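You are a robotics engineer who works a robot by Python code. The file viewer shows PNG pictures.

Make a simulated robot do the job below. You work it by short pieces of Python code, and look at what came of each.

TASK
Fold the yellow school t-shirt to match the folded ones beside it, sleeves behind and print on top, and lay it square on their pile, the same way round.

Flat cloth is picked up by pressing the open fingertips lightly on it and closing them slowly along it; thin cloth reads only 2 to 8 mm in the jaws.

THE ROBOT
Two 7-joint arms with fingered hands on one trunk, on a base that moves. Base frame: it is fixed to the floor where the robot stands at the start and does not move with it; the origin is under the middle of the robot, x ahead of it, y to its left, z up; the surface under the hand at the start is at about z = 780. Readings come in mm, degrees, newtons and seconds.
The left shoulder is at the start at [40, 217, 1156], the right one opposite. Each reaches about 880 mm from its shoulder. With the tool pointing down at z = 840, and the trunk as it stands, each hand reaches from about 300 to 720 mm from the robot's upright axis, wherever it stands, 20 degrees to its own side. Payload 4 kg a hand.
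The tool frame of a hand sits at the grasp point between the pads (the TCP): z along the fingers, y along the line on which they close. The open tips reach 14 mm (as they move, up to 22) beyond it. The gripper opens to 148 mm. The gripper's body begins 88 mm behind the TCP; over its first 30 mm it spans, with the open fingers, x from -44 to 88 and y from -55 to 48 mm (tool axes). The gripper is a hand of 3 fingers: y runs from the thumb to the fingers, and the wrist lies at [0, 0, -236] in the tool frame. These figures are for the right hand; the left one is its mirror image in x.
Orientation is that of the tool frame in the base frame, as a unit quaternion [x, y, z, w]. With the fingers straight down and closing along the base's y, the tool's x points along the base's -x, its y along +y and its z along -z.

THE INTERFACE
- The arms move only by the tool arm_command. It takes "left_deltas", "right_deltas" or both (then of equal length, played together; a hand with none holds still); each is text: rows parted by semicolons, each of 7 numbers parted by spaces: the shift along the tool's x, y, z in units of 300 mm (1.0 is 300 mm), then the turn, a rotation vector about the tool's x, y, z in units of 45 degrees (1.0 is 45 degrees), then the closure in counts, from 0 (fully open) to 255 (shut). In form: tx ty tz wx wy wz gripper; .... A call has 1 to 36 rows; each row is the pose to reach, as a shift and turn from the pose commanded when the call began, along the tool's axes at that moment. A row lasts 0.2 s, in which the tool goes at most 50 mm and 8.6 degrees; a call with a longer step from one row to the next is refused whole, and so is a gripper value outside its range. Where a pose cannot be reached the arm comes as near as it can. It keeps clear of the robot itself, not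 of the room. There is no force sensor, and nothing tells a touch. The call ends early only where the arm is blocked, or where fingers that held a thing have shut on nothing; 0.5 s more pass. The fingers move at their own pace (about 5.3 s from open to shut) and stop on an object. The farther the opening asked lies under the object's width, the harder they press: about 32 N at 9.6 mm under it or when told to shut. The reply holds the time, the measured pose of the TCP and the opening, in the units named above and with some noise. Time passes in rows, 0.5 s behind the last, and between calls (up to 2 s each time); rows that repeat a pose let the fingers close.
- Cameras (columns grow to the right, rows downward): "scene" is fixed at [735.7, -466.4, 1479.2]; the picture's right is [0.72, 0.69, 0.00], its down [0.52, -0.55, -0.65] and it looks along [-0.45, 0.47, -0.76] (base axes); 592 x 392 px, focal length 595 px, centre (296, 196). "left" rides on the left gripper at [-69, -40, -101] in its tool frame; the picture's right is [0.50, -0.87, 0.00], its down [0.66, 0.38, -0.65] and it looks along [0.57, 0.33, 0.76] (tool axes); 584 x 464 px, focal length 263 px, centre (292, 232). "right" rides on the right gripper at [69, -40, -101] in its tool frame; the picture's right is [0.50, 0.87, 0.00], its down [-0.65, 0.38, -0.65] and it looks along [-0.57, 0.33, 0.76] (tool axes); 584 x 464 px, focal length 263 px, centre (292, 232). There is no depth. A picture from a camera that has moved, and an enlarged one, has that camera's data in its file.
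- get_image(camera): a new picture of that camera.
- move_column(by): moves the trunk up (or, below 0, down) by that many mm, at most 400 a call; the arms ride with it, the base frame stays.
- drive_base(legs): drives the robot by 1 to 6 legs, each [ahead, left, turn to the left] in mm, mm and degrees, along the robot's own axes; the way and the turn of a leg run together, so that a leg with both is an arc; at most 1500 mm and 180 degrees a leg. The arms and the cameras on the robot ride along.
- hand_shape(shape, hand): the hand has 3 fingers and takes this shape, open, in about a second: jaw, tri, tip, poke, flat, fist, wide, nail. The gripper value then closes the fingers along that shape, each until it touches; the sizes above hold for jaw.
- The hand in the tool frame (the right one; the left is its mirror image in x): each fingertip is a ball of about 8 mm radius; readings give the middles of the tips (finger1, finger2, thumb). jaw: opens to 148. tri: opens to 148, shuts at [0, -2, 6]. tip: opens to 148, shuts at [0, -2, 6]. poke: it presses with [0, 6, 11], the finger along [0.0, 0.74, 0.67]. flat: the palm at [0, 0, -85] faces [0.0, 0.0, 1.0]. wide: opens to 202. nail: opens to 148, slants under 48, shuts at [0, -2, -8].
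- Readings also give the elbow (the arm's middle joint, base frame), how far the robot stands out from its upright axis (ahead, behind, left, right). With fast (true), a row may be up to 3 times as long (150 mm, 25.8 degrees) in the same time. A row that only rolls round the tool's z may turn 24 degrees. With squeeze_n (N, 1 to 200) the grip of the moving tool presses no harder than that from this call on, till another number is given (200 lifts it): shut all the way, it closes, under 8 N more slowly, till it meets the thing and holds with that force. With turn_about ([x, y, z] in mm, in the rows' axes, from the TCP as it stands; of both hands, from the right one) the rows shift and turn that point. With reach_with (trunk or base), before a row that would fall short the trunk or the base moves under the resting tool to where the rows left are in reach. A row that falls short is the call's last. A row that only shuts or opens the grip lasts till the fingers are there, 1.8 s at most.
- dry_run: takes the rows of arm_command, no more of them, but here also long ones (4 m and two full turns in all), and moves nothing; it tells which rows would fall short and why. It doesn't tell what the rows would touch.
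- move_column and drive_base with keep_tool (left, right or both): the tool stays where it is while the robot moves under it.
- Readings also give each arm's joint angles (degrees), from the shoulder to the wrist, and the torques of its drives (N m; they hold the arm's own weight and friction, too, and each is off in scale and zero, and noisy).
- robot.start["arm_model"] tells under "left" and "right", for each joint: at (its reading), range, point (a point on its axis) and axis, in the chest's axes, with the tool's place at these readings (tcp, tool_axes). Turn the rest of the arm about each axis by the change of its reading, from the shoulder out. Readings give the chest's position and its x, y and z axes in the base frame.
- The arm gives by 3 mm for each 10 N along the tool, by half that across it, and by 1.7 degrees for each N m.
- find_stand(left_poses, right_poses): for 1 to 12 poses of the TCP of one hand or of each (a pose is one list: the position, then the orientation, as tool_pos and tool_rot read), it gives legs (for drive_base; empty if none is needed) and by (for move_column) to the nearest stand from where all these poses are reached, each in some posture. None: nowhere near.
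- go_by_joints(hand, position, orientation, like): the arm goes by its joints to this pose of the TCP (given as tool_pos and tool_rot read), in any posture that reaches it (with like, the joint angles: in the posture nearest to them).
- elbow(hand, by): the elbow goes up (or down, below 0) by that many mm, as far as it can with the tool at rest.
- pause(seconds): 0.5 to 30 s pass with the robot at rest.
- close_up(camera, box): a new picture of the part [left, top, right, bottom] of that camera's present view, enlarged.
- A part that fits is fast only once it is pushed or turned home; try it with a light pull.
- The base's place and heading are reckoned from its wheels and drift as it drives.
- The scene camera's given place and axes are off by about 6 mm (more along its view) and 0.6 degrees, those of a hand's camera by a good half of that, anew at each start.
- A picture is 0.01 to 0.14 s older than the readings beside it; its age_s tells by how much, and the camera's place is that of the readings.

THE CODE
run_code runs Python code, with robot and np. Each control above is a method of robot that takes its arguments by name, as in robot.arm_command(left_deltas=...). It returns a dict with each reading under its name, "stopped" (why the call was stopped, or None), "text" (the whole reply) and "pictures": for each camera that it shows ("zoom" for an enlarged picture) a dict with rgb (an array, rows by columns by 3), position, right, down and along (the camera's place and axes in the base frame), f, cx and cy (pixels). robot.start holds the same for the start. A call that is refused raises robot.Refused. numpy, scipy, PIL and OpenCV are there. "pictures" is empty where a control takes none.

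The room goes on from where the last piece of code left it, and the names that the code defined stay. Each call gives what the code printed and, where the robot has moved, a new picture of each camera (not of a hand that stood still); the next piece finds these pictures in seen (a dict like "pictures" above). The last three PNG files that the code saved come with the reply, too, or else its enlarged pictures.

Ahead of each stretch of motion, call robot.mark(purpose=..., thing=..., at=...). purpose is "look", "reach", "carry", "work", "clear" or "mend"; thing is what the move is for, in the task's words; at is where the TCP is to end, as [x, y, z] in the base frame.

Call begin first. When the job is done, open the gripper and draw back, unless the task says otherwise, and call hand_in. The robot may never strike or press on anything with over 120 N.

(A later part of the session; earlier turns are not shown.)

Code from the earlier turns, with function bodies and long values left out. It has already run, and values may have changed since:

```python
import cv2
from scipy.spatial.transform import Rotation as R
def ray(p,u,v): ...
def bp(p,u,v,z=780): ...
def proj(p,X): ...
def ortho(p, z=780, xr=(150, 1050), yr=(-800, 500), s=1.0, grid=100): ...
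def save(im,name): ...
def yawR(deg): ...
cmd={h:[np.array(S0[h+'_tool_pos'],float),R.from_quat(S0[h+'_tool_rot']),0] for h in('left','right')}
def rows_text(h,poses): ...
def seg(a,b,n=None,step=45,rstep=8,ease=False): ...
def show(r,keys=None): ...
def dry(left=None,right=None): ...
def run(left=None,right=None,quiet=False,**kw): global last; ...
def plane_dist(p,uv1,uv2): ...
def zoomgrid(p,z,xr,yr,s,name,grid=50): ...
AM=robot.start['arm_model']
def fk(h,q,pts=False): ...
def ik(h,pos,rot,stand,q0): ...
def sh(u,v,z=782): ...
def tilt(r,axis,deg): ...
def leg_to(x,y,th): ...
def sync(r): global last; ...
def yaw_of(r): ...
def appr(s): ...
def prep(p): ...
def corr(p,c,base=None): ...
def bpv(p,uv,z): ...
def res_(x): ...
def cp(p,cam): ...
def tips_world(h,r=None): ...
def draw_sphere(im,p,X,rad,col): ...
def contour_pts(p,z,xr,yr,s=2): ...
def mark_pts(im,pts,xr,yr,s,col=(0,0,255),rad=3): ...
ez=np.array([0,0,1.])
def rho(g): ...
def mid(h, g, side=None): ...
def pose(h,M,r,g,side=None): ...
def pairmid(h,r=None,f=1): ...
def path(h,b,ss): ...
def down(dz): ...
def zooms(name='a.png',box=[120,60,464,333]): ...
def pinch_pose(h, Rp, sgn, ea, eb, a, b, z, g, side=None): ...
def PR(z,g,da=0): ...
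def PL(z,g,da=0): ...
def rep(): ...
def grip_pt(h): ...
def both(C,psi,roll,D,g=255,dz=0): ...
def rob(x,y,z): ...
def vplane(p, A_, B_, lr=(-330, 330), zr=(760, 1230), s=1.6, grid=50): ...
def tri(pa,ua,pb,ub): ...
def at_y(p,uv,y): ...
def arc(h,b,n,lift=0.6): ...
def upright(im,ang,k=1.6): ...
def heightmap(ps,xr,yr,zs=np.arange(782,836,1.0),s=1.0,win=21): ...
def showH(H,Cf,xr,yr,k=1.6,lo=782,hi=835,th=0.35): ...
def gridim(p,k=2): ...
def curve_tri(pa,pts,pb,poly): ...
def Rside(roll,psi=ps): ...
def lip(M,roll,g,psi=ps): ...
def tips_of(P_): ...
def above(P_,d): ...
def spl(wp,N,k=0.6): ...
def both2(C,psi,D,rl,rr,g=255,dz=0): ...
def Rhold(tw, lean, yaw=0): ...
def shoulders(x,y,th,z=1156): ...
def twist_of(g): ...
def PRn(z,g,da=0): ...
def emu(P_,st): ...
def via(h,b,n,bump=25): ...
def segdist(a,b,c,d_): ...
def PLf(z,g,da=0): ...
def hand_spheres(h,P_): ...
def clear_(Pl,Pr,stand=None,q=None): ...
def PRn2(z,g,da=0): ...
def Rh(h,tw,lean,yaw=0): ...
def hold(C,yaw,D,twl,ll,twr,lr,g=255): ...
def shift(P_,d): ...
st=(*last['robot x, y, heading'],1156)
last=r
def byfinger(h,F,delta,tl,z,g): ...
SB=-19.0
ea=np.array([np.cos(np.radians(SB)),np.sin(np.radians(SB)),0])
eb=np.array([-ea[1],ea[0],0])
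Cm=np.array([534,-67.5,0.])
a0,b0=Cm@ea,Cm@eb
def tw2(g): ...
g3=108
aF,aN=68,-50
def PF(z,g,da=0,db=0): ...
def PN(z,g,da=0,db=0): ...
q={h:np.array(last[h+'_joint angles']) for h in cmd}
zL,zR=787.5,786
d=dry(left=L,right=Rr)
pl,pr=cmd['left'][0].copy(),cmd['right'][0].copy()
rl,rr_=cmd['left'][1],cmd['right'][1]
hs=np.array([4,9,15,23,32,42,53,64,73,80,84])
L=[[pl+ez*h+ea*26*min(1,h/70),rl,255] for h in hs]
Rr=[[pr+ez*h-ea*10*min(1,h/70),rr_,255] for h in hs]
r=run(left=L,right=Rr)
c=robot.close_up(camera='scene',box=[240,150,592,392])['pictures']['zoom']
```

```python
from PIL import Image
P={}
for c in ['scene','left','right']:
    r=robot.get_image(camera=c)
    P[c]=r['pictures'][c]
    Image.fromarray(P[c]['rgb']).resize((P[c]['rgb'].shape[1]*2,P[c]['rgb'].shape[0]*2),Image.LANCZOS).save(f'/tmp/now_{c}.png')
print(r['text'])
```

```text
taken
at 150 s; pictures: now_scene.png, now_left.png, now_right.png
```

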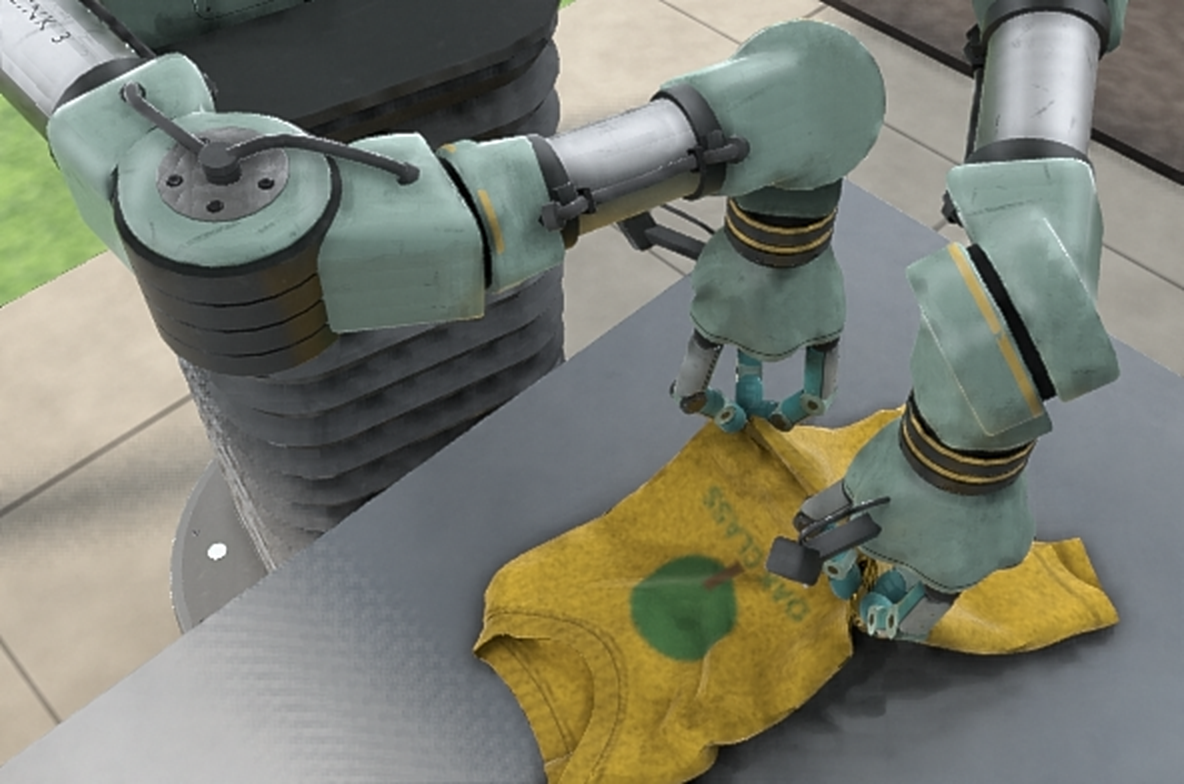

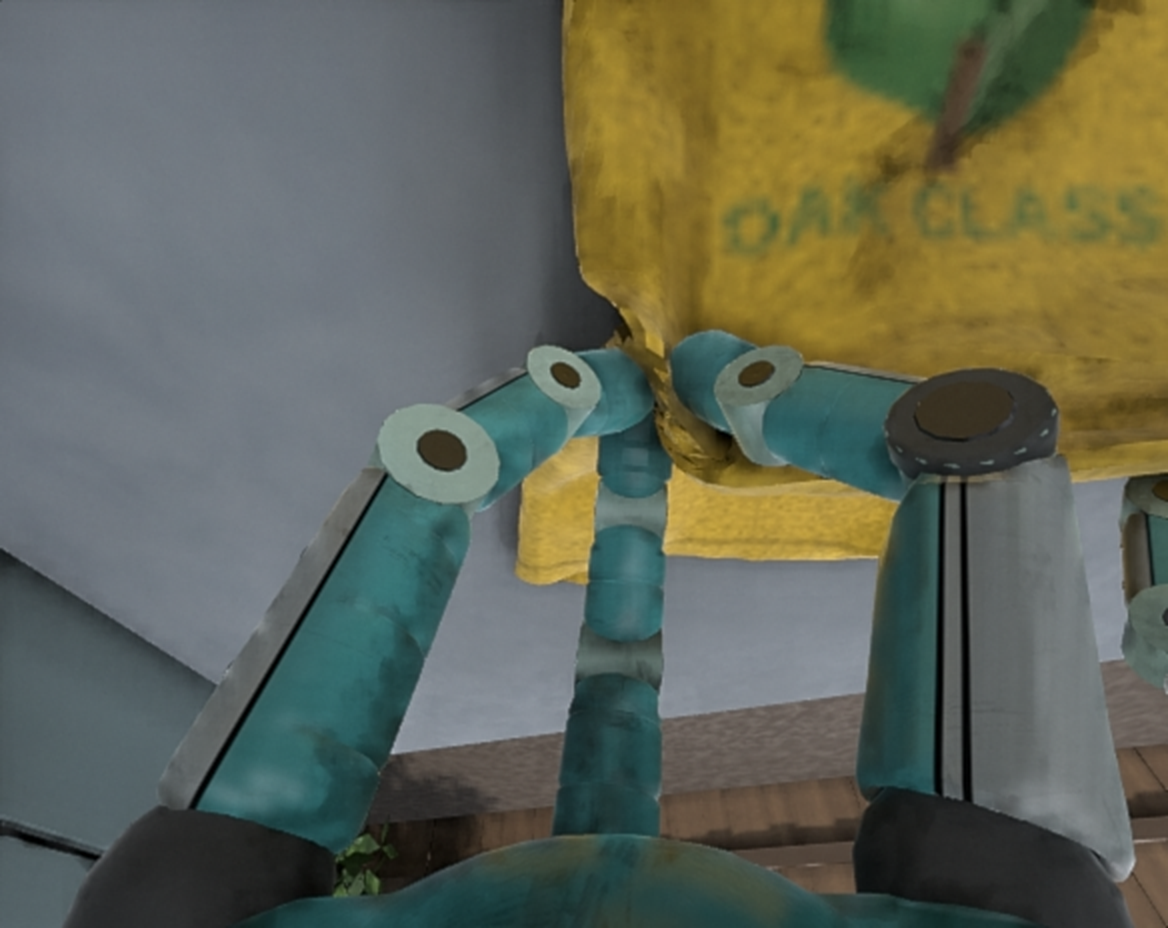

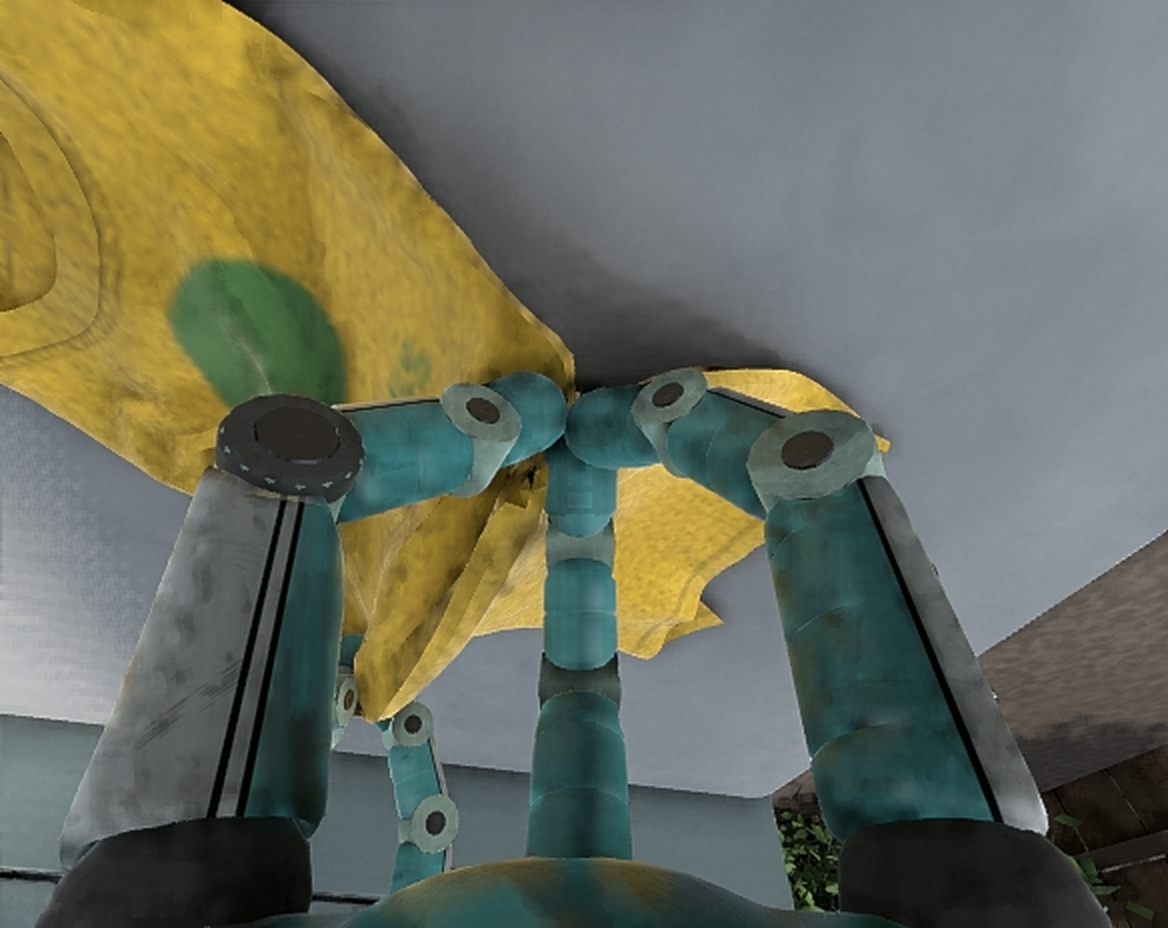

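```python
BL=np.array([0,-20,3.]); BR=np.array([0,-4,2.])
def hold2(C,yaw,D,twl,ll,twr,lr,g=255,yl=0,yr=0):
    e=R.from_euler('z',yaw,degrees=True).apply([1,0,0]); out=[]
    for h,s_,tw,le,b,yy in(('left',1,twl,ll,BL,yl),('right',-1,twr,lr,BR,yr)):
        r_=Rh(h,tw,le,yaw)*R.from_euler('z',-yy,degrees=True); out.append([np.array(C,float)+e*s_*D/2-r_.apply(b),r_,g])
    return out
bl=cmd['left'][0]+cmd['left'][1].apply(BL); br=cmd['right'][0]+cmd['right'][1].apply(BR)
print(bl,br,np.linalg.norm(bl-br),np.degrees(np.arctan2(*(bl-br)[[1,0]])),(bl+br)/2)
print([k for k in last.keys()])
print(last['text'])
for h in('left','right'): print(AM[h]['range'])
```

```text
[ 606.69 -105.88  874.5 ] [472.43 -47.68 873.88] 146.33144487718275 -23.436282003826815 [539.56 -76.78 874.19]
['stopped', 'text', 'time_s', 'left_tool_pos', 'left_tool_rot', 'left_gripper_width', 'left_shape', 'left_fingertips', 'left_joint angles', 'left_joint torques', 'left_elbow', 'right_tool_pos', 'right_tool_rot', 'right_gripper_width', 'right_shape', 'right_fingertips', 'right_joint angles', 'right_joint torques', 'right_elbow', "left joints allow a turn about the tool's z of", "right joints allow a turn about the tool's z of", 'trunk travel left (down, up)', 'robot x, y, heading', 'stands out', 'chest position', 'chest axes', 'pictures']
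time_s: 149.9
left_tool_pos: [626.4, -103.3, 877.5]
left_tool_rot: [0.637, 0.771, -0.001, 0.001]
left_gripper_width: 20.5
left_shape: jaw
left_fingertips: [[-5.3, -11.8, 3.3], [4.3, -11.4, 3.8], [0.3, -29.2, 2.0]]
left_joint angles: [100.0, 13.8, -120.3, 65.0, -92.1, 82.2, -132.2]
left_joint torques: [31.71, 0.06, 3.3, -0.88, -0.06, 0.01, 0.02]
left_elbow: [466.0, 114.0, 1203.0]
right_tool_pos: [473.5, -44.8, 875.3]
right_tool_rot: [0.166, 0.986, -0.011, 0.011]
right_gripper_width: 20.9
right_shape: jaw
right_fingertips: [[5.2, 2.9, -0.1], [-5.5, 3.2, 0.9], [-0.6, -11.4, 2.5]]
right_joint angles: [83.8, -6.4, -89.6, 81.5, -134.1, 111.0, 145.1]
right_joint torques: [17.63, 0.93, 6.87, 0.56, 0.13, 0.19, -0.05]
right_elbow: [349.0, -293.0, 1117.0]
left joints allow a turn about the tool's z of: [30.0, -300.0]
right joints allow a turn about the tool's z of: [40.0, -320.0]
trunk travel left (down, up): [-327.0, 179.0]
robot x, y, heading: [4.7, -45.7, -15.9]
stands out: [670.0, 280.0, 360.0, 280.0]
chest position: [12.9, -44.8, 1155.0]
chest axes: [[0.9618, -0.2737, -0.0053], [0.2737, 0.9618, -0.001], [0.0054, -0.0005, 1.0]]
[[-66.0, 170.0], [-23.0, 147.0], [-147.0, 147.0], [2.0, 144.0], [-164.0, 164.0], [-164.0, 164.0], [-172.0, 172.0]]
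[[-66.0, 170.0], [-23.0, 147.0], [-147.0, 147.0], [2.0, 144.0], [-164.0, 164.0], [-164.0, 164.0], [-172.0, 172.0]]
at 150 s; pictures: none, as the robot has not moved
```

```python
import itertools,time
qL0=np.array(last['left_joint angles']); qR0=np.array(last['right_joint angles'])
path=[(747,-872,1062),(747,-800,1000),(747,-700,900),(747,-620,842),(747,-560,845)]
def margin(h,q):
    rg=np.array(AM[h]['range']); return np.minimum(q-rg[:,0],rg[:,1]-q)
def evalc(stand,twl,ll,twr,lr,D=154,yl=0,yr=0,verbose=False):
    q={'left':qL0.copy(),'right':qR0.copy()}; cl=[];el=[];er=[];e4=[]
    for C in path:
        Pl,Pr=hold2(C,0,D,twl,ll,twr,lr,yl=yl,yr=yr)
        c=clear_(Pl,Pr,stand,q); cl.append(c); el.append(q['lefte']); er.append(q['righte']); e4.append((q['left'][3],q['right'][3]))
        if verbose: print(C,c,q['left'].round(),round(q['lefte'],1),q['right'].round(),round(q['righte'],1))
    return min(cl),round(max(el),1),round(max(er),1),np.min(e4,0).round()
t0=time.time()
for stand in [(3,-620,-23,1156),(3,-680,-23,1156),(3,-680,-35,1156),(3,-740,-35,1100),(3,-680,-35,1060),(3,-620,-45,1100)]:
    for prm in [(35,45,35,-10),(35,30,35,-10),(35,20,30,-20),(30,20,20,-20),(40,30,40,-10)]:
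        print(stand,prm,evalc(stand,*prm))
print(time.time()-t0)
```

```text
(3, -620, -23, 1156) (35, 45, 35, -10) (49, np.float64(0.0), np.float64(24.4), array([20., 45.]))
(3, -620, -23, 1156) (35, 30, 35, -10) (32, np.float64(44.7), np.float64(24.4), array([ 2., 45.]))
(3, -620, -23, 1156) (35, 20, 30, -20) (36, np.float64(46.6), np.float64(16.0), array([ 2., 40.]))
(3, -620, -23, 1156) (30, 20, 20, -20) (40, np.float64(44.3), np.float64(37.2), array([ 2., 11.]))
(3, -620, -23, 1156) (40, 30, 40, -10) (27, np.float64(58.5), np.float64(17.0), array([ 2., 50.]))
(3, -680, -23, 1156) (35, 45, 35, -10) (49, np.float64(0.0), np.float64(61.1), array([44., 48.]))
(3, -680, -23, 1156) (35, 30, 35, -10) (40, np.float64(0.0), np.float64(61.1), array([28., 48.]))
(3, -680, -23, 1156) (35, 20, 30, -20) (31, np.float64(47.5), np.float64(49.3), array([ 2., 41.]))
(3, -680, -23, 1156) (30, 20, 20, -20) (40, np.float64(32.8), np.float64(67.0), array([ 2., 16.]))
(3, -680, -23, 1156) (40, 30, 40, -10) (34, np.float64(0.0), np.float64(54.9), array([41., 50.]))
(3, -680, -35, 1156) (35, 45, 35, -10) (49, np.float64(0.0), np.float64(123.5), array([64., 37.]))
(3, -680, -35, 1156) (35, 30, 35, -10) (40, np.float64(0.0), np.float64(123.5), array([57., 37.]))
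(3, -680, -35, 1156) (35, 20, 30, -20) (36, np.float64(0.0), np.float64(112.8), array([49., 15.]))
(3, -680, -35, 1156) (30, 20, 20, -20) (40, np.float64(0.0), np.float64(129.5), array([39., 14.]))
(3, -680, -35, 1156) (40, 30, 40, -10) (34, np.float64(0.0), np.float64(117.1), array([64., 49.]))
(3, -740, -35, 1100) (35, 45, 35, -10) (49, np.float64(0.0), np.float64(162.4), array([63., 33.]))
(3, -740, -35, 1100) (35, 30, 35, -10) (40, np.float64(0.0), np.float64(162.4), array([62., 33.]))
(3, -740, -35, 1100) (35, 20, 30, -20) (36, np.float64(0.0), np.float64(149.3), array([56., 25.]))
(3, -740, -35, 1100) (30, 20, 20, -20) (40, np.float64(0.0), np.float64(163.5), array([46., 23.]))
(3, -740, -35, 1100) (40, 30, 40, -10) (34, np.float64(0.0), np.float64(156.7), array([69., 42.]))
(3, -680, -35, 1060) (35, 45, 35, -10) (49, np.float64(0.0), np.float64(121.1), array([59., 19.]))
(3, -680, -35, 1060) (35, 30, 35, -10) (40, np.float64(0.0), np.float64(121.1), array([47., 19.]))
(3, -680, -35, 1060) (35, 20, 30, -20) (36, np.float64(0.0), np.float64(109.1), array([34., 12.]))
(3, -680, -35, 1060) (30, 20, 20, -20) (40, np.float64(69.6), np.float64(125.7), array([ 2., 12.]))
(3, -680, -35, 1060) (40, 30, 40, -10) (34, np.float64(0.0), np.float64(114.8), array([55., 35.]))
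(3, -620, -45, 1100) (35, 45, 35, -10) (49, np.float64(0.0), np.float64(137.7), array([67., 27.]))
(3, -620, -45, 1100) (35, 30, 35, -10) (40, np.float64(0.0), np.float64(137.7), array([57., 27.]))
(3, -620, -45, 1100) (35, 20, 30, -20) (36, np.float64(0.0), np.float64(129.5), array([47., 21.]))
(3, -620, -45, 1100) (30, 20, 20, -20) (40, np.float64(0.0), np.float64(148.0), array([36., 21.]))
(3, -620, -45, 1100) (40, 30, 40, -10) (34, np.float64(0.0), np.float64(130.2), array([63., 28.]))
22.267630577087402
at 150 s; pictures: none, as the robot has not moved
```

```python
print(evalc((3,-620,-23,1156),35,45,35,-10,verbose=True))
for stand in [(3,-620,-15,1156),(3,-660,-15,1156),(3,-700,-10,1156),(3,-660,-10,1100),(3,-700,-5,1100)]:
    for prm in [(40,40,35,-10),(45,30,35,-20),(45,40,30,-20),(50,25,40,-10)]:
        print(stand,prm,evalc(stand,*prm))
```

```text
(747, -872, 1062) 49 [  95.    5. -100.   20.  -80.   44. -114.] 0.0 [  93.    9.  -75.   59. -127.   82.   98.] 0.0
(747, -800, 1000) 49 [  93.   22. -106.   47.  -88.   32.  -95.] 0.0 [  87.    3.  -77.   64. -134.   79.  109.] 0.0
(747, -700, 900) 49 [  83.   35. -102.   55.  -86.   22. -102.] 0.0 [  78.   -8.  -81.   59. -144.   72.  120.] 0.0
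(747, -620, 842) 49 [  71.   42.  -89.   53.  -75.   24. -125.] 0.0 [  72.  -21.  -83.   45. -148.   65.  124.] 0.0
(747, -560, 845) 49 [  68.   48.  -83.   54.  -70.   28. -137.] 0.0 [  74.  -23.  -90.   48. -146.   63.  133.] 24.4
(49, np.float64(0.0), np.float64(24.4), array([20., 45.]))
(3, -620, -15, 1156) (40, 40, 35, -10) (35, np.float64(32.0), np.float64(0.0), array([ 2., 48.]))
(3, -620, -15, 1156) (45, 30, 35, -20) (24, np.float64(47.4), np.float64(0.0), array([ 2., 54.]))
(3, -620, -15, 1156) (45, 40, 30, -20) (28, np.float64(44.4), np.float64(0.0), array([ 2., 47.]))
(3, -620, -15, 1156) (50, 25, 40, -10) (11, np.float64(59.6), np.float64(0.0), array([ 2., 54.]))
(3, -660, -15, 1156) (40, 40, 35, -10) (35, np.float64(34.1), np.float64(8.4), array([ 2., 43.]))
(3, -660, -15, 1156) (45, 30, 35, -20) (24, np.float64(48.3), np.float64(0.0), array([ 2., 45.]))
(3, -660, -15, 1156) (45, 40, 30, -20) (28, np.float64(0.0), np.float64(0.0), array([28., 37.]))
(3, -660, -15, 1156) (50, 25, 40, -10) (2, np.float64(61.7), np.float64(1.6), array([ 2., 45.]))
(3, -700, -10, 1156) (40, 40, 35, -10) (35, np.float64(22.7), np.float64(8.9), array([ 2., 41.]))
(3, -700, -10, 1156) (45, 30, 35, -20) (24, np.float64(34.8), np.float64(0.0), array([ 2., 44.]))
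(3, -700, -10, 1156) (45, 40, 30, -20) (28, np.float64(0.0), np.float64(0.0), array([25., 36.]))
(3, -700, -10, 1156) (50, 25, 40, -10) (-4, np.float64(45.8), np.float64(2.9), array([ 2., 43.]))
(3, -660, -10, 1100) (40, 40, 35, -10) (35, np.float64(26.8), np.float64(0.0), array([ 2., 52.]))
(3, -660, -10, 1100) (45, 30, 35, -20) (24, np.float64(42.9), np.float64(0.0), array([ 2., 59.]))
(3, -660, -10, 1100) (45, 40, 30, -20) (28, np.float64(40.1), np.float64(0.0), array([ 2., 52.]))
(3, -660, -10, 1100) (50, 25, 40, -10) (3, np.float64(56.5), np.float64(0.0), array([ 2., 58.]))
(3, -700, -5, 1100) (40, 40, 35, -10) (35, np.float64(29.1), np.float64(0.0), array([ 2., 50.]))
(3, -700, -5, 1100) (45, 30, 35, -20) (24, np.float64(29.0), np.float64(0.0), array([ 2., 58.]))
(3, -700, -5, 1100) (45, 40, 30, -20) (28, np.float64(25.6), np.float64(0.0), array([ 2., 52.]))
(3, -700, -5, 1100) (50, 25, 40, -10) (-5, np.float64(40.2), np.float64(0.0), array([ 2., 56.]))
at 150 s; pictures: none, as the robot has not moved
```

```python
for stand in [(3,-630,-21,1156),(3,-620,-22,1156),(3,-640,-19,1156)]:
    for prm in [(35,45,35,-20),(35,45,30,-20),(38,45,35,-15)]:
        print(stand,prm,evalc(stand,*prm))
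def path_hold(A,B,n,ease=True):
    out=[]
    for i in range(1,n+1):
        s=i/n
        if ease: s=0.6*(0.5-0.5*np.cos(np.pi*s))+0.4*s
        out.append(np.array(A)+(np.array(B)-np.array(A))*s)
    return out
def poses(prm,g=255):
    L=[];Rr=[]
    for v in prm:
        a,b=hold2(v[:3],v[3],v[4],v[5],v[6],v[7],v[8],g=g,yl=v[9],yr=v[10]); L.append(a); Rr.append(b)
    return L,Rr
# present state in these parameters
cur=np.array([539.56,-76.78,874.2,-23.44,146.3,0,0,0,0,4.4,4.4])
L,Rr=poses([cur])
for h,p in(('left',L[0]),('right',Rr[0])): print(h,p[0]-cmd[h][0],np.degrees((p[1]*cmd[h][1].inv()).as_rotvec()))
top=np.array([550,-80,1062,-21,151,10,35,8,-8,2,2.])
prm=path_hold(cur,top,14); L,Rr=poses(prm)
print([clear_(a,b) for a,b in zip(L,Rr)])
dry(L,Rr)
```

```text
(3, -630, -21, 1156) (35, 45, 35, -20) (56, np.float64(35.4), np.float64(2.7), array([ 2., 42.]))
(3, -630, -21, 1156) (35, 45, 30, -20) (52, np.float64(35.4), np.float64(11.3), array([ 2., 40.]))
(3, -630, -21, 1156) (38, 45, 35, -15) (46, np.float64(0.0), np.float64(11.1), array([27., 45.]))
(3, -620, -22, 1156) (35, 45, 35, -20) (56, np.float64(37.0), np.float64(2.3), array([ 2., 42.]))
(3, -620, -22, 1156) (35, 45, 30, -20) (52, np.float64(37.0), np.float64(11.1), array([ 2., 40.]))
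(3, -620, -22, 1156) (38, 45, 35, -15) (46, np.float64(0.0), np.float64(10.5), array([26., 44.]))
(3, -640, -19, 1156) (35, 45, 35, -20) (56, np.float64(30.6), np.float64(0.0), array([ 2., 42.]))
(3, -640, -19, 1156) (35, 45, 30, -20) (52, np.float64(30.6), np.float64(6.8), array([ 2., 38.]))
(3, -640, -19, 1156) (38, 45, 35, -15) (46, np.float64(0.0), np.float64(6.9), array([22., 43.]))
left [-0.01 -0.01 -0.3 ] [ 0.    0.   -0.04]
right [ 0.06 -0.05  0.39] [ 1.51  1.31 -0.04]
[65, 66, 65, 63, 62, 61, 60, 59, 58, 57, 57, 56, 56, 56]
every row is in reach
left fingertips at the last pose, as now bent (base frame): [[629.0, -111.0, 1064.0], [627.0, -104.0, 1059.0], [611.0, -110.0, 1064.0]]
right fingertips at the last pose, as now bent (base frame): [[476.0, -46.0, 1064.0], [486.0, -50.0, 1065.0], [477.0, -62.0, 1061.0]]
at 150 s; pictures: scene
```

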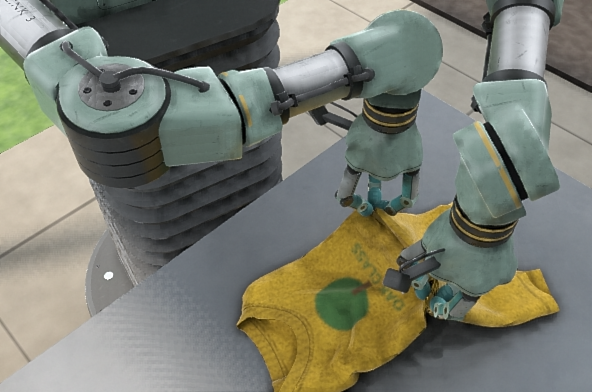

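```python
robot.mark(purpose='work',thing='yellow t-shirt (lift at the half-fold line so it folds in half)',at=[float(x) for x in L[-1][0].round()])
r=run(L,Rr); cur=top.copy()
for h in('left','right'): print(last[h+'_fingertips'])
```

```text
time_s 153.5
left_tool_pos [639.8, -102.4, 1060.8]
left_tool_rot [0.584, 0.75, -0.258, 0.173]
left_gripper_width 20.1
left_joint angles [104.7, 33.7, -99.0, 71.2, -75.5, 78.5, -140.0]
right_tool_pos [480.3, -51.0, 1063.7]
right_tool_rot [0.17, 0.981, 0.055, 0.08]
right_gripper_width 20.9
right_joint angles [100.3, -1.5, -76.5, 88.5, -129.1, 118.7, 144.3]
chest position [12.9, -44.3, 1155.7]
[[-5.3, -11.8, 3.3], [4.3, -11.4, 3.8], [0.3, -29.2, 2.0]]
[[5.2, 2.9, -0.1], [-5.5, 3.2, 0.9], [-0.6, -11.4, 2.5]]
at 154 s; pictures: scene, right, left
```

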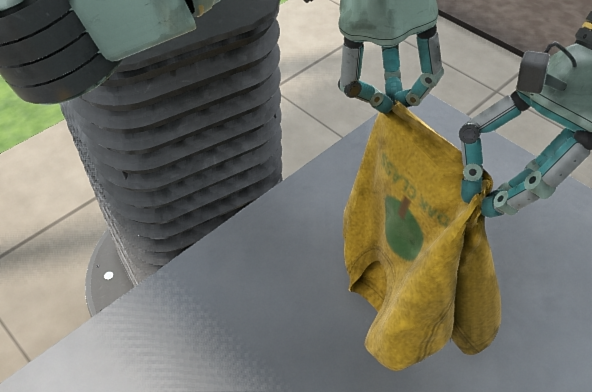

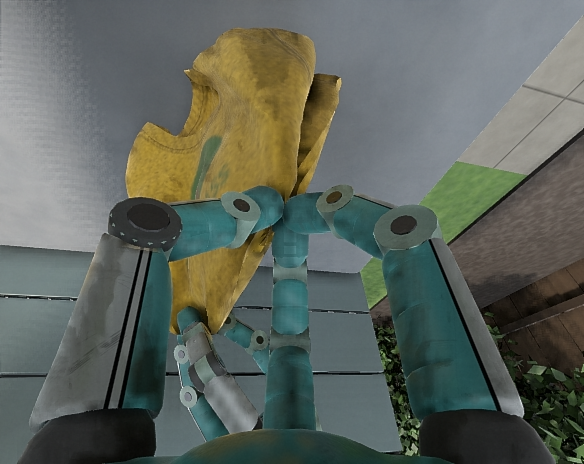

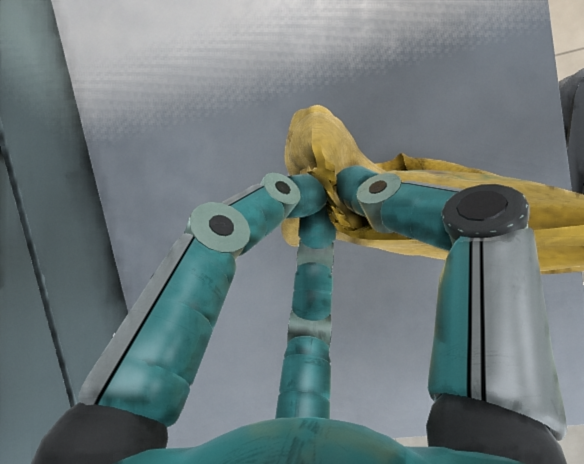

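```python
zs=robot.close_up(camera='scene',box=[300,80,560,392])['pictures']['zoom']; save(zs['rgb'],'a.png')
zr=robot.close_up(camera='right',box=[90,10,400,350])['pictures']['zoom']; save(zr['rgb'],'b.png')
zl=robot.close_up(camera='left',box=[260,80,584,320])['pictures']['zoom']; save(zl['rgb'],'c.png')
print(zs['rgb'].shape,zr['rgb'].shape,zl['rgb'].shape)
```

```text
(392, 592, 3) (464, 584, 3) (464, 584, 3)
at 155 s; pictures: a.png, b.png, c.png
```

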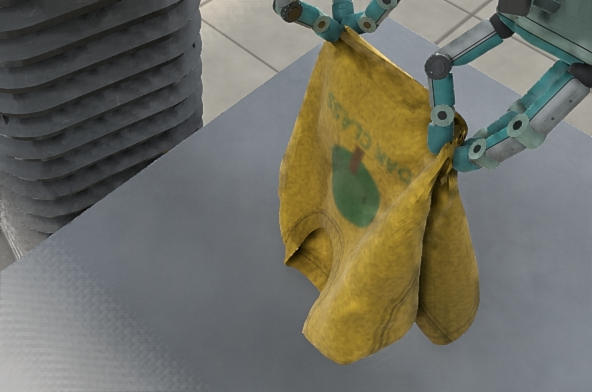

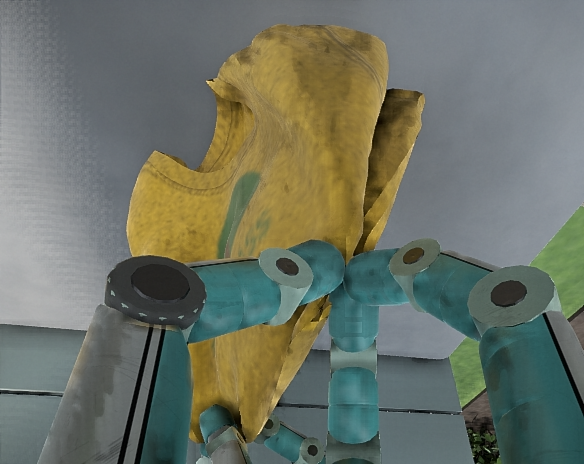

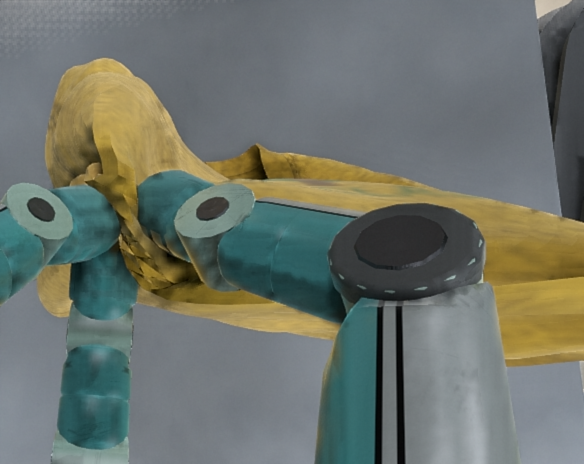

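```python
S_=cp(zs,'scene'); R_=cp(zr,'right'); L_=cp(zl,'left')
bl=cmd['left'][0]+cmd['left'][1].apply(BL); br=cmd['right'][0]+cmd['right'][1].apply(BR)
C0=(bl+br)/2; e1=(bl-br)/np.linalg.norm(bl-br); e2=np.cross([0,0,1],e1)
def loc(X): d=X-C0; return np.array([d@e1,d@e2,d[2]]).round()
for nm,a,b in [('near collar tip',(285,263),(207,82)),('far collar tip',(302,333),(155,151)),('print centre',(356,194),(240,212)),]:
    X,e=tri(S_,a,R_,b); print(nm,X.round(),loc(X),round(e,1))
X,e=tri(S_,(285,263),L_,(258,145)); print('near tip S-L',loc(X),e)
X,e=tri(S_,(302,333),L_,(105,60)); print('far tip S-L',loc(X),e)
X,e=tri(R_,(155,151),L_,(105,60)); print('far tip R-L',loc(X),e)
save(vplane(S_,bl,br,lr=(-200,200),zr=(760,1120),s=2.2,grid=50),'a.png')
zs2=robot.close_up(camera='scene',box=[375,85,515,235])['pictures']['zoom']; save(cv2.resize(zs2['rgb'],None,fx=1.6,fy=1.6),'b.png')
zr2=robot.close_up(camera='right',box=[160,200,320,345])['pictures']['zoom']; save(cv2.resize(zr2['rgb'],None,fx=1.6,fy=1.6),'c.png')
```

```text
near collar tip [ 517. -146.  841.] [  -7.  -74. -221.] 2.4
far collar tip [ 578. -195.  847.] [  67.  -97. -215.] 2.9
print centre [ 552. -107.  948.] [  12.  -24. -114.] 7.2
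near tip S-L [  -8.  -73. -221.] 2.0518359920025433
far tip S-L [  92. -107. -168.] 15.23788601658692
far tip R-L [ 100. -118. -251.] 28.270522487583058
at 155 s; pictures: a.png, b.png, c.png
```

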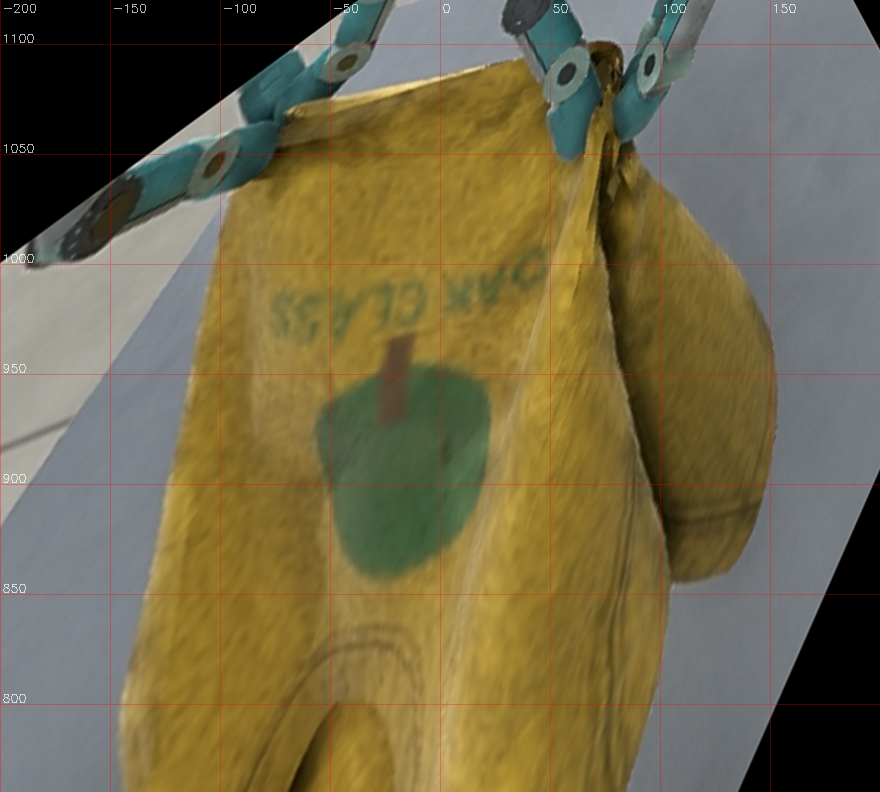

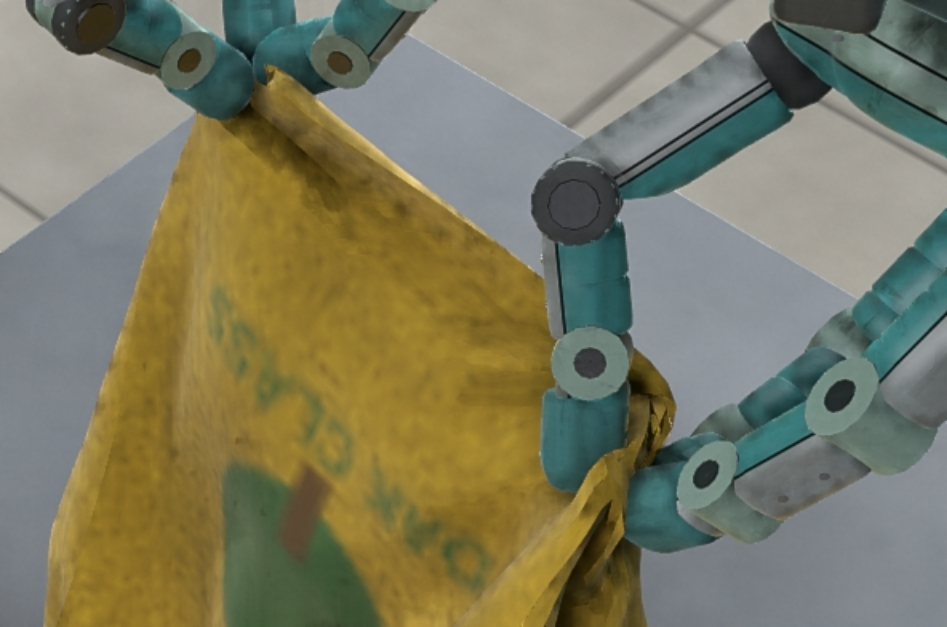

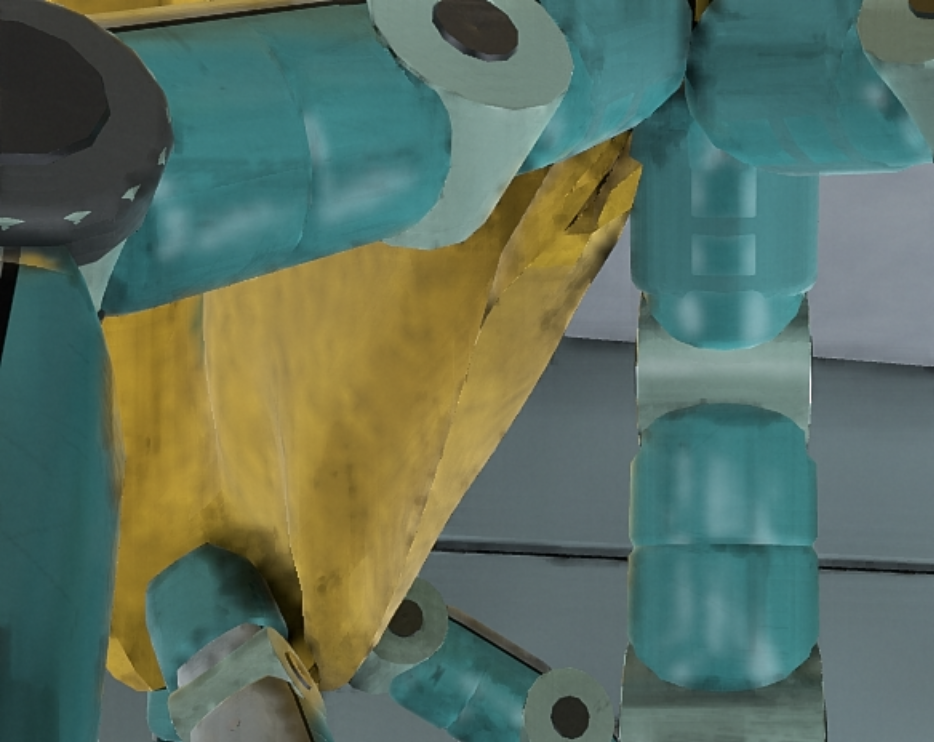

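```python
def big(cam,box,name,f=1.7,gain=1.0):
    z=robot.close_up(camera=cam,box=box)['pictures']['zoom']
    im=cv2.resize(z['rgb'],None,fx=f,fy=f,interpolation=cv2.INTER_CUBIC)
    im=np.clip(im.astype(float)*gain,0,255).astype(np.uint8)
    save(im,name); p=dict(z); p['rgb']=im; p['f']=z['f']*f; p['cx']=z['cx']*f; p['cy']=z['cy']*f
    return cp(p,cam)
S2=big('scene',[330,220,520,380],'a.png',gain=1.35)
R2=big('right',[115,15,355,205],'b.png',gain=1.25)
L2=big('left',[270,95,450,265],'c.png',gain=1.25)
```

```text
at 155 s; pictures: a.png, b.png, c.png
```

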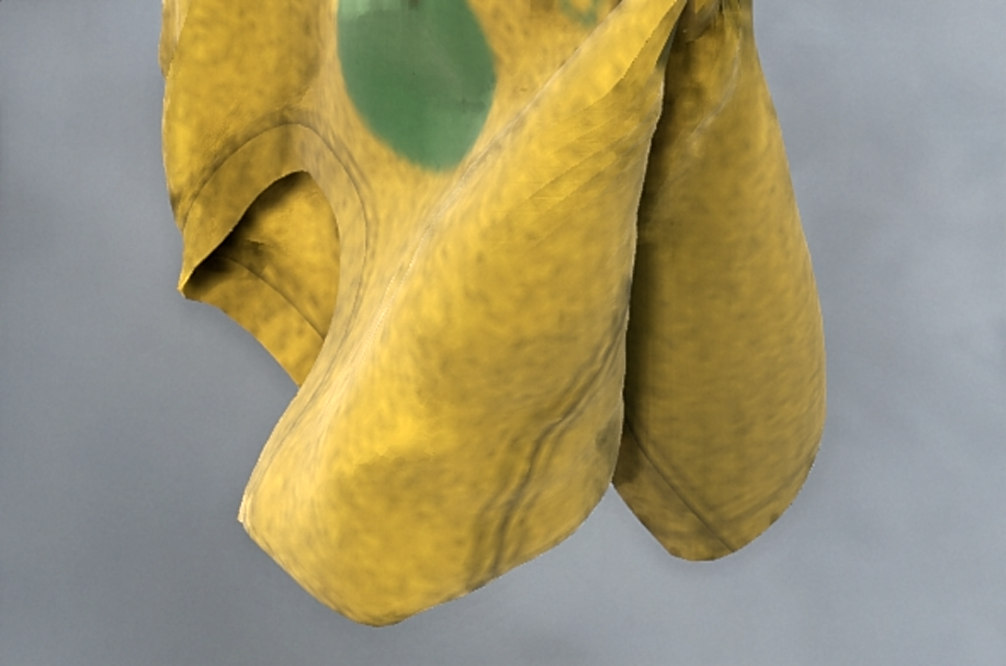

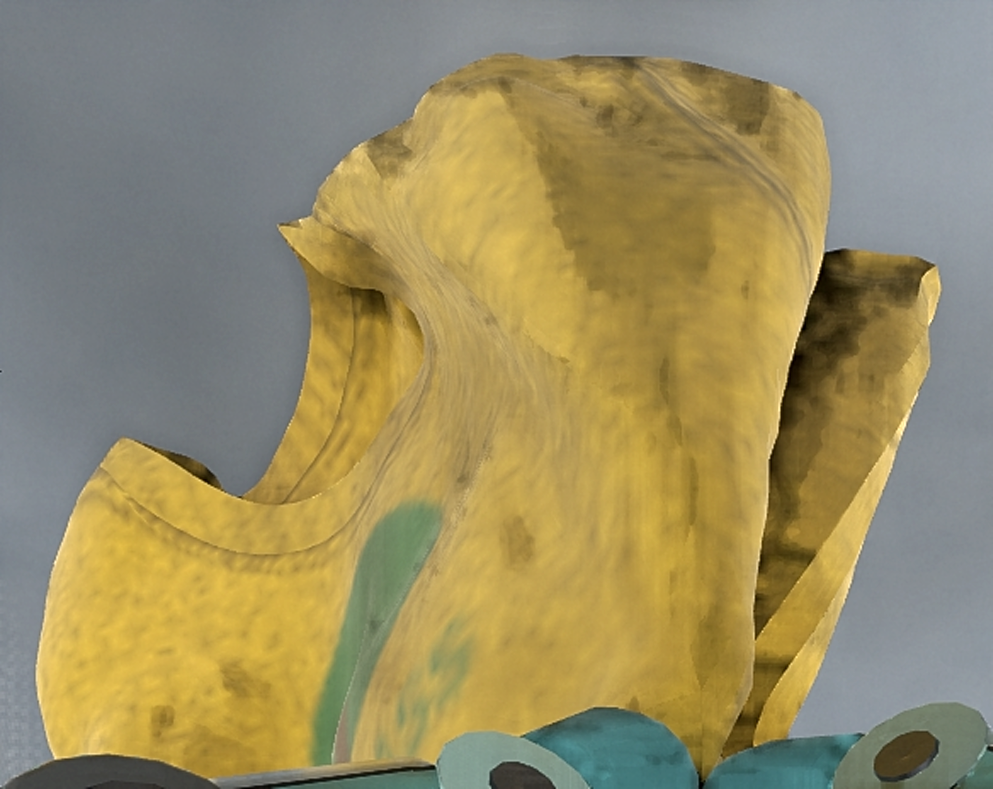

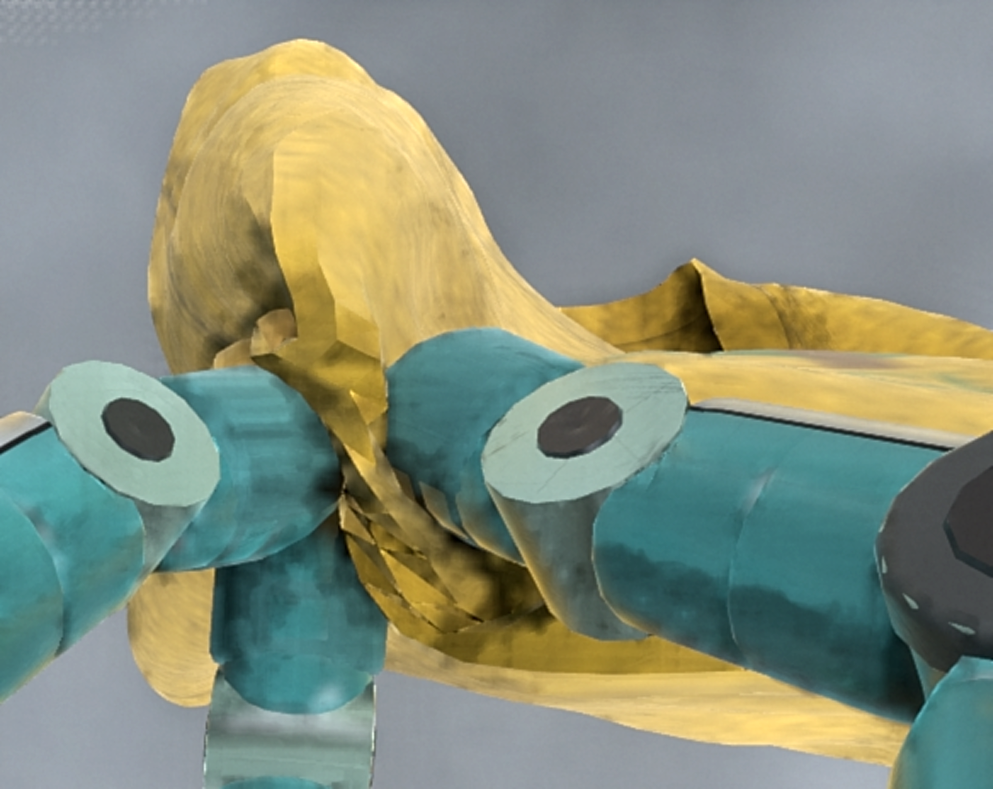

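```python
for z in(835,850,865):
    print('z',z)
    print(' scene far shoulder',[loc(bp(S2,u,v,z))[:2].tolist() for u,v in[(240,520),(300,590),(375,626),(470,590),(550,550),(610,490),(622,420)]])
    print(' scene hem far',[loc(bp(S2,u,v,z))[:2].tolist() for u,v in[(612,485),(672,556),(735,552),(800,495),(825,420)]])
    print(' right near shoulder',[loc(bp(R2,u,v,z))[:2].tolist() for u,v in[(280,228),(350,150),(430,90),(500,55),(640,58),(790,90),(828,150)]])
    print(' right hem near',[loc(bp(R2,u,v,z))[:2].tolist() for u,v in[(825,252),(880,252),(938,268),(930,350)]])
    print(' left',[loc(bp(L2,u,v,z))[:2].tolist() for u,v in[(695,260),(305,40),(200,75),(150,280),(130,620),(185,705)]])
print(loc(S2['position']),loc(R2['position']),loc(L2['position']))
```

```text
z 835
 scene far shoulder [[63.0, -91.0], [88.0, -86.0], [106.0, -73.0], [108.0, -44.0], [108.0, -18.0], [100.0, 8.0], [83.0, 24.0]]
 scene hem far [[99.0, 9.0], [123.0, 12.0], [130.0, 29.0], [124.0, 56.0], [108.0, 77.0]]
 right near shoulder [[-5.0, -75.0], [-31.0, -65.0], [-53.0, -53.0], [-68.0, -41.0], [-84.0, -13.0], [-97.0, 20.0], [-92.0, 35.0]]
 right hem near [[-72.0, 48.0], [-80.0, 61.0], [-85.0, 77.0], [-67.0, 89.0]]
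 left [[-10.0, -76.0], [102.0, -124.0], [130.0, -113.0], [138.0, -56.0], [132.0, 41.0], [113.0, 64.0]]
z 850
 scene far shoulder [[69.0, -96.0], [93.0, -91.0], [111.0, -78.0], [113.0, -50.0], [112.0, -24.0], [105.0, 1.0], [88.0, 16.0]]
 scene hem far [[103.0, 2.0], [128.0, 5.0], [134.0, 21.0], [128.0, 47.0], [112.0, 68.0]]
 right near shoulder [[-12.0, -74.0], [-37.0, -65.0], [-58.0, -53.0], [-72.0, -42.0], [-87.0, -15.0], [-100.0, 17.0], [-95.0, 31.0]]
 right hem near [[-76.0, 44.0], [-83.0, 56.0], [-88.0, 71.0], [-71.0, 83.0]]
 left [[-6.0, -72.0], [101.0, -119.0], [128.0, -108.0], [135.0, -53.0], [130.0, 40.0], [112.0, 62.0]]
z 865
 scene far shoulder [[75.0, -101.0], [99.0, -96.0], [115.0, -84.0], [118.0, -56.0], [117.0, -31.0], [109.0, -6.0], [93.0, 9.0]]
 scene hem far [[108.0, -5.0], [132.0, -2.0], [138.0, 13.0], [132.0, 39.0], [117.0, 59.0]]
 right near shoulder [[-19.0, -73.0], [-43.0, -64.0], [-63.0, -53.0], [-76.0, -42.0], [-91.0, -17.0], [-103.0, 13.0], [-98.0, 27.0]]
 right hem near [[-80.0, 39.0], [-87.0, 50.0], [-91.0, 65.0], [-75.0, 76.0]]
 left [[-2.0, -69.0], [100.0, -113.0], [126.0, -103.0], [133.0, -51.0], [127.0, 38.0], [110.0, 59.0]]
[ 312. -295.  416.] [-155.  -50.   85.] [ 76.   5. 125.]
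at 155 s; pictures: none, as the robot has not moved
```

```python
sc=cp(robot.get_image(camera='scene')['pictures']['scene'],'scene')
s0=cp(robot.start['pictures']['scene'],'scene')
save(ortho(s0,z=782,xr=(250,950),yr=(-450,400),s=1.3,grid=100),'a.png')
save(ortho(sc,z=0,xr=(-1200,900),yr=(-600,1800),s=0.4,grid=200),'b.png')
rr=cp(robot.get_image(camera='right')['pictures']['right'],'right')
save(ortho(rr,z=0,xr=(-600,1600),yr=(-300,2200),s=0.4,grid=200),'c.png')
print(last['robot x, y, heading'])
```

```text
[4.7, -45.7, -15.9]
at 155 s; pictures: a.png, b.png, c.png
```

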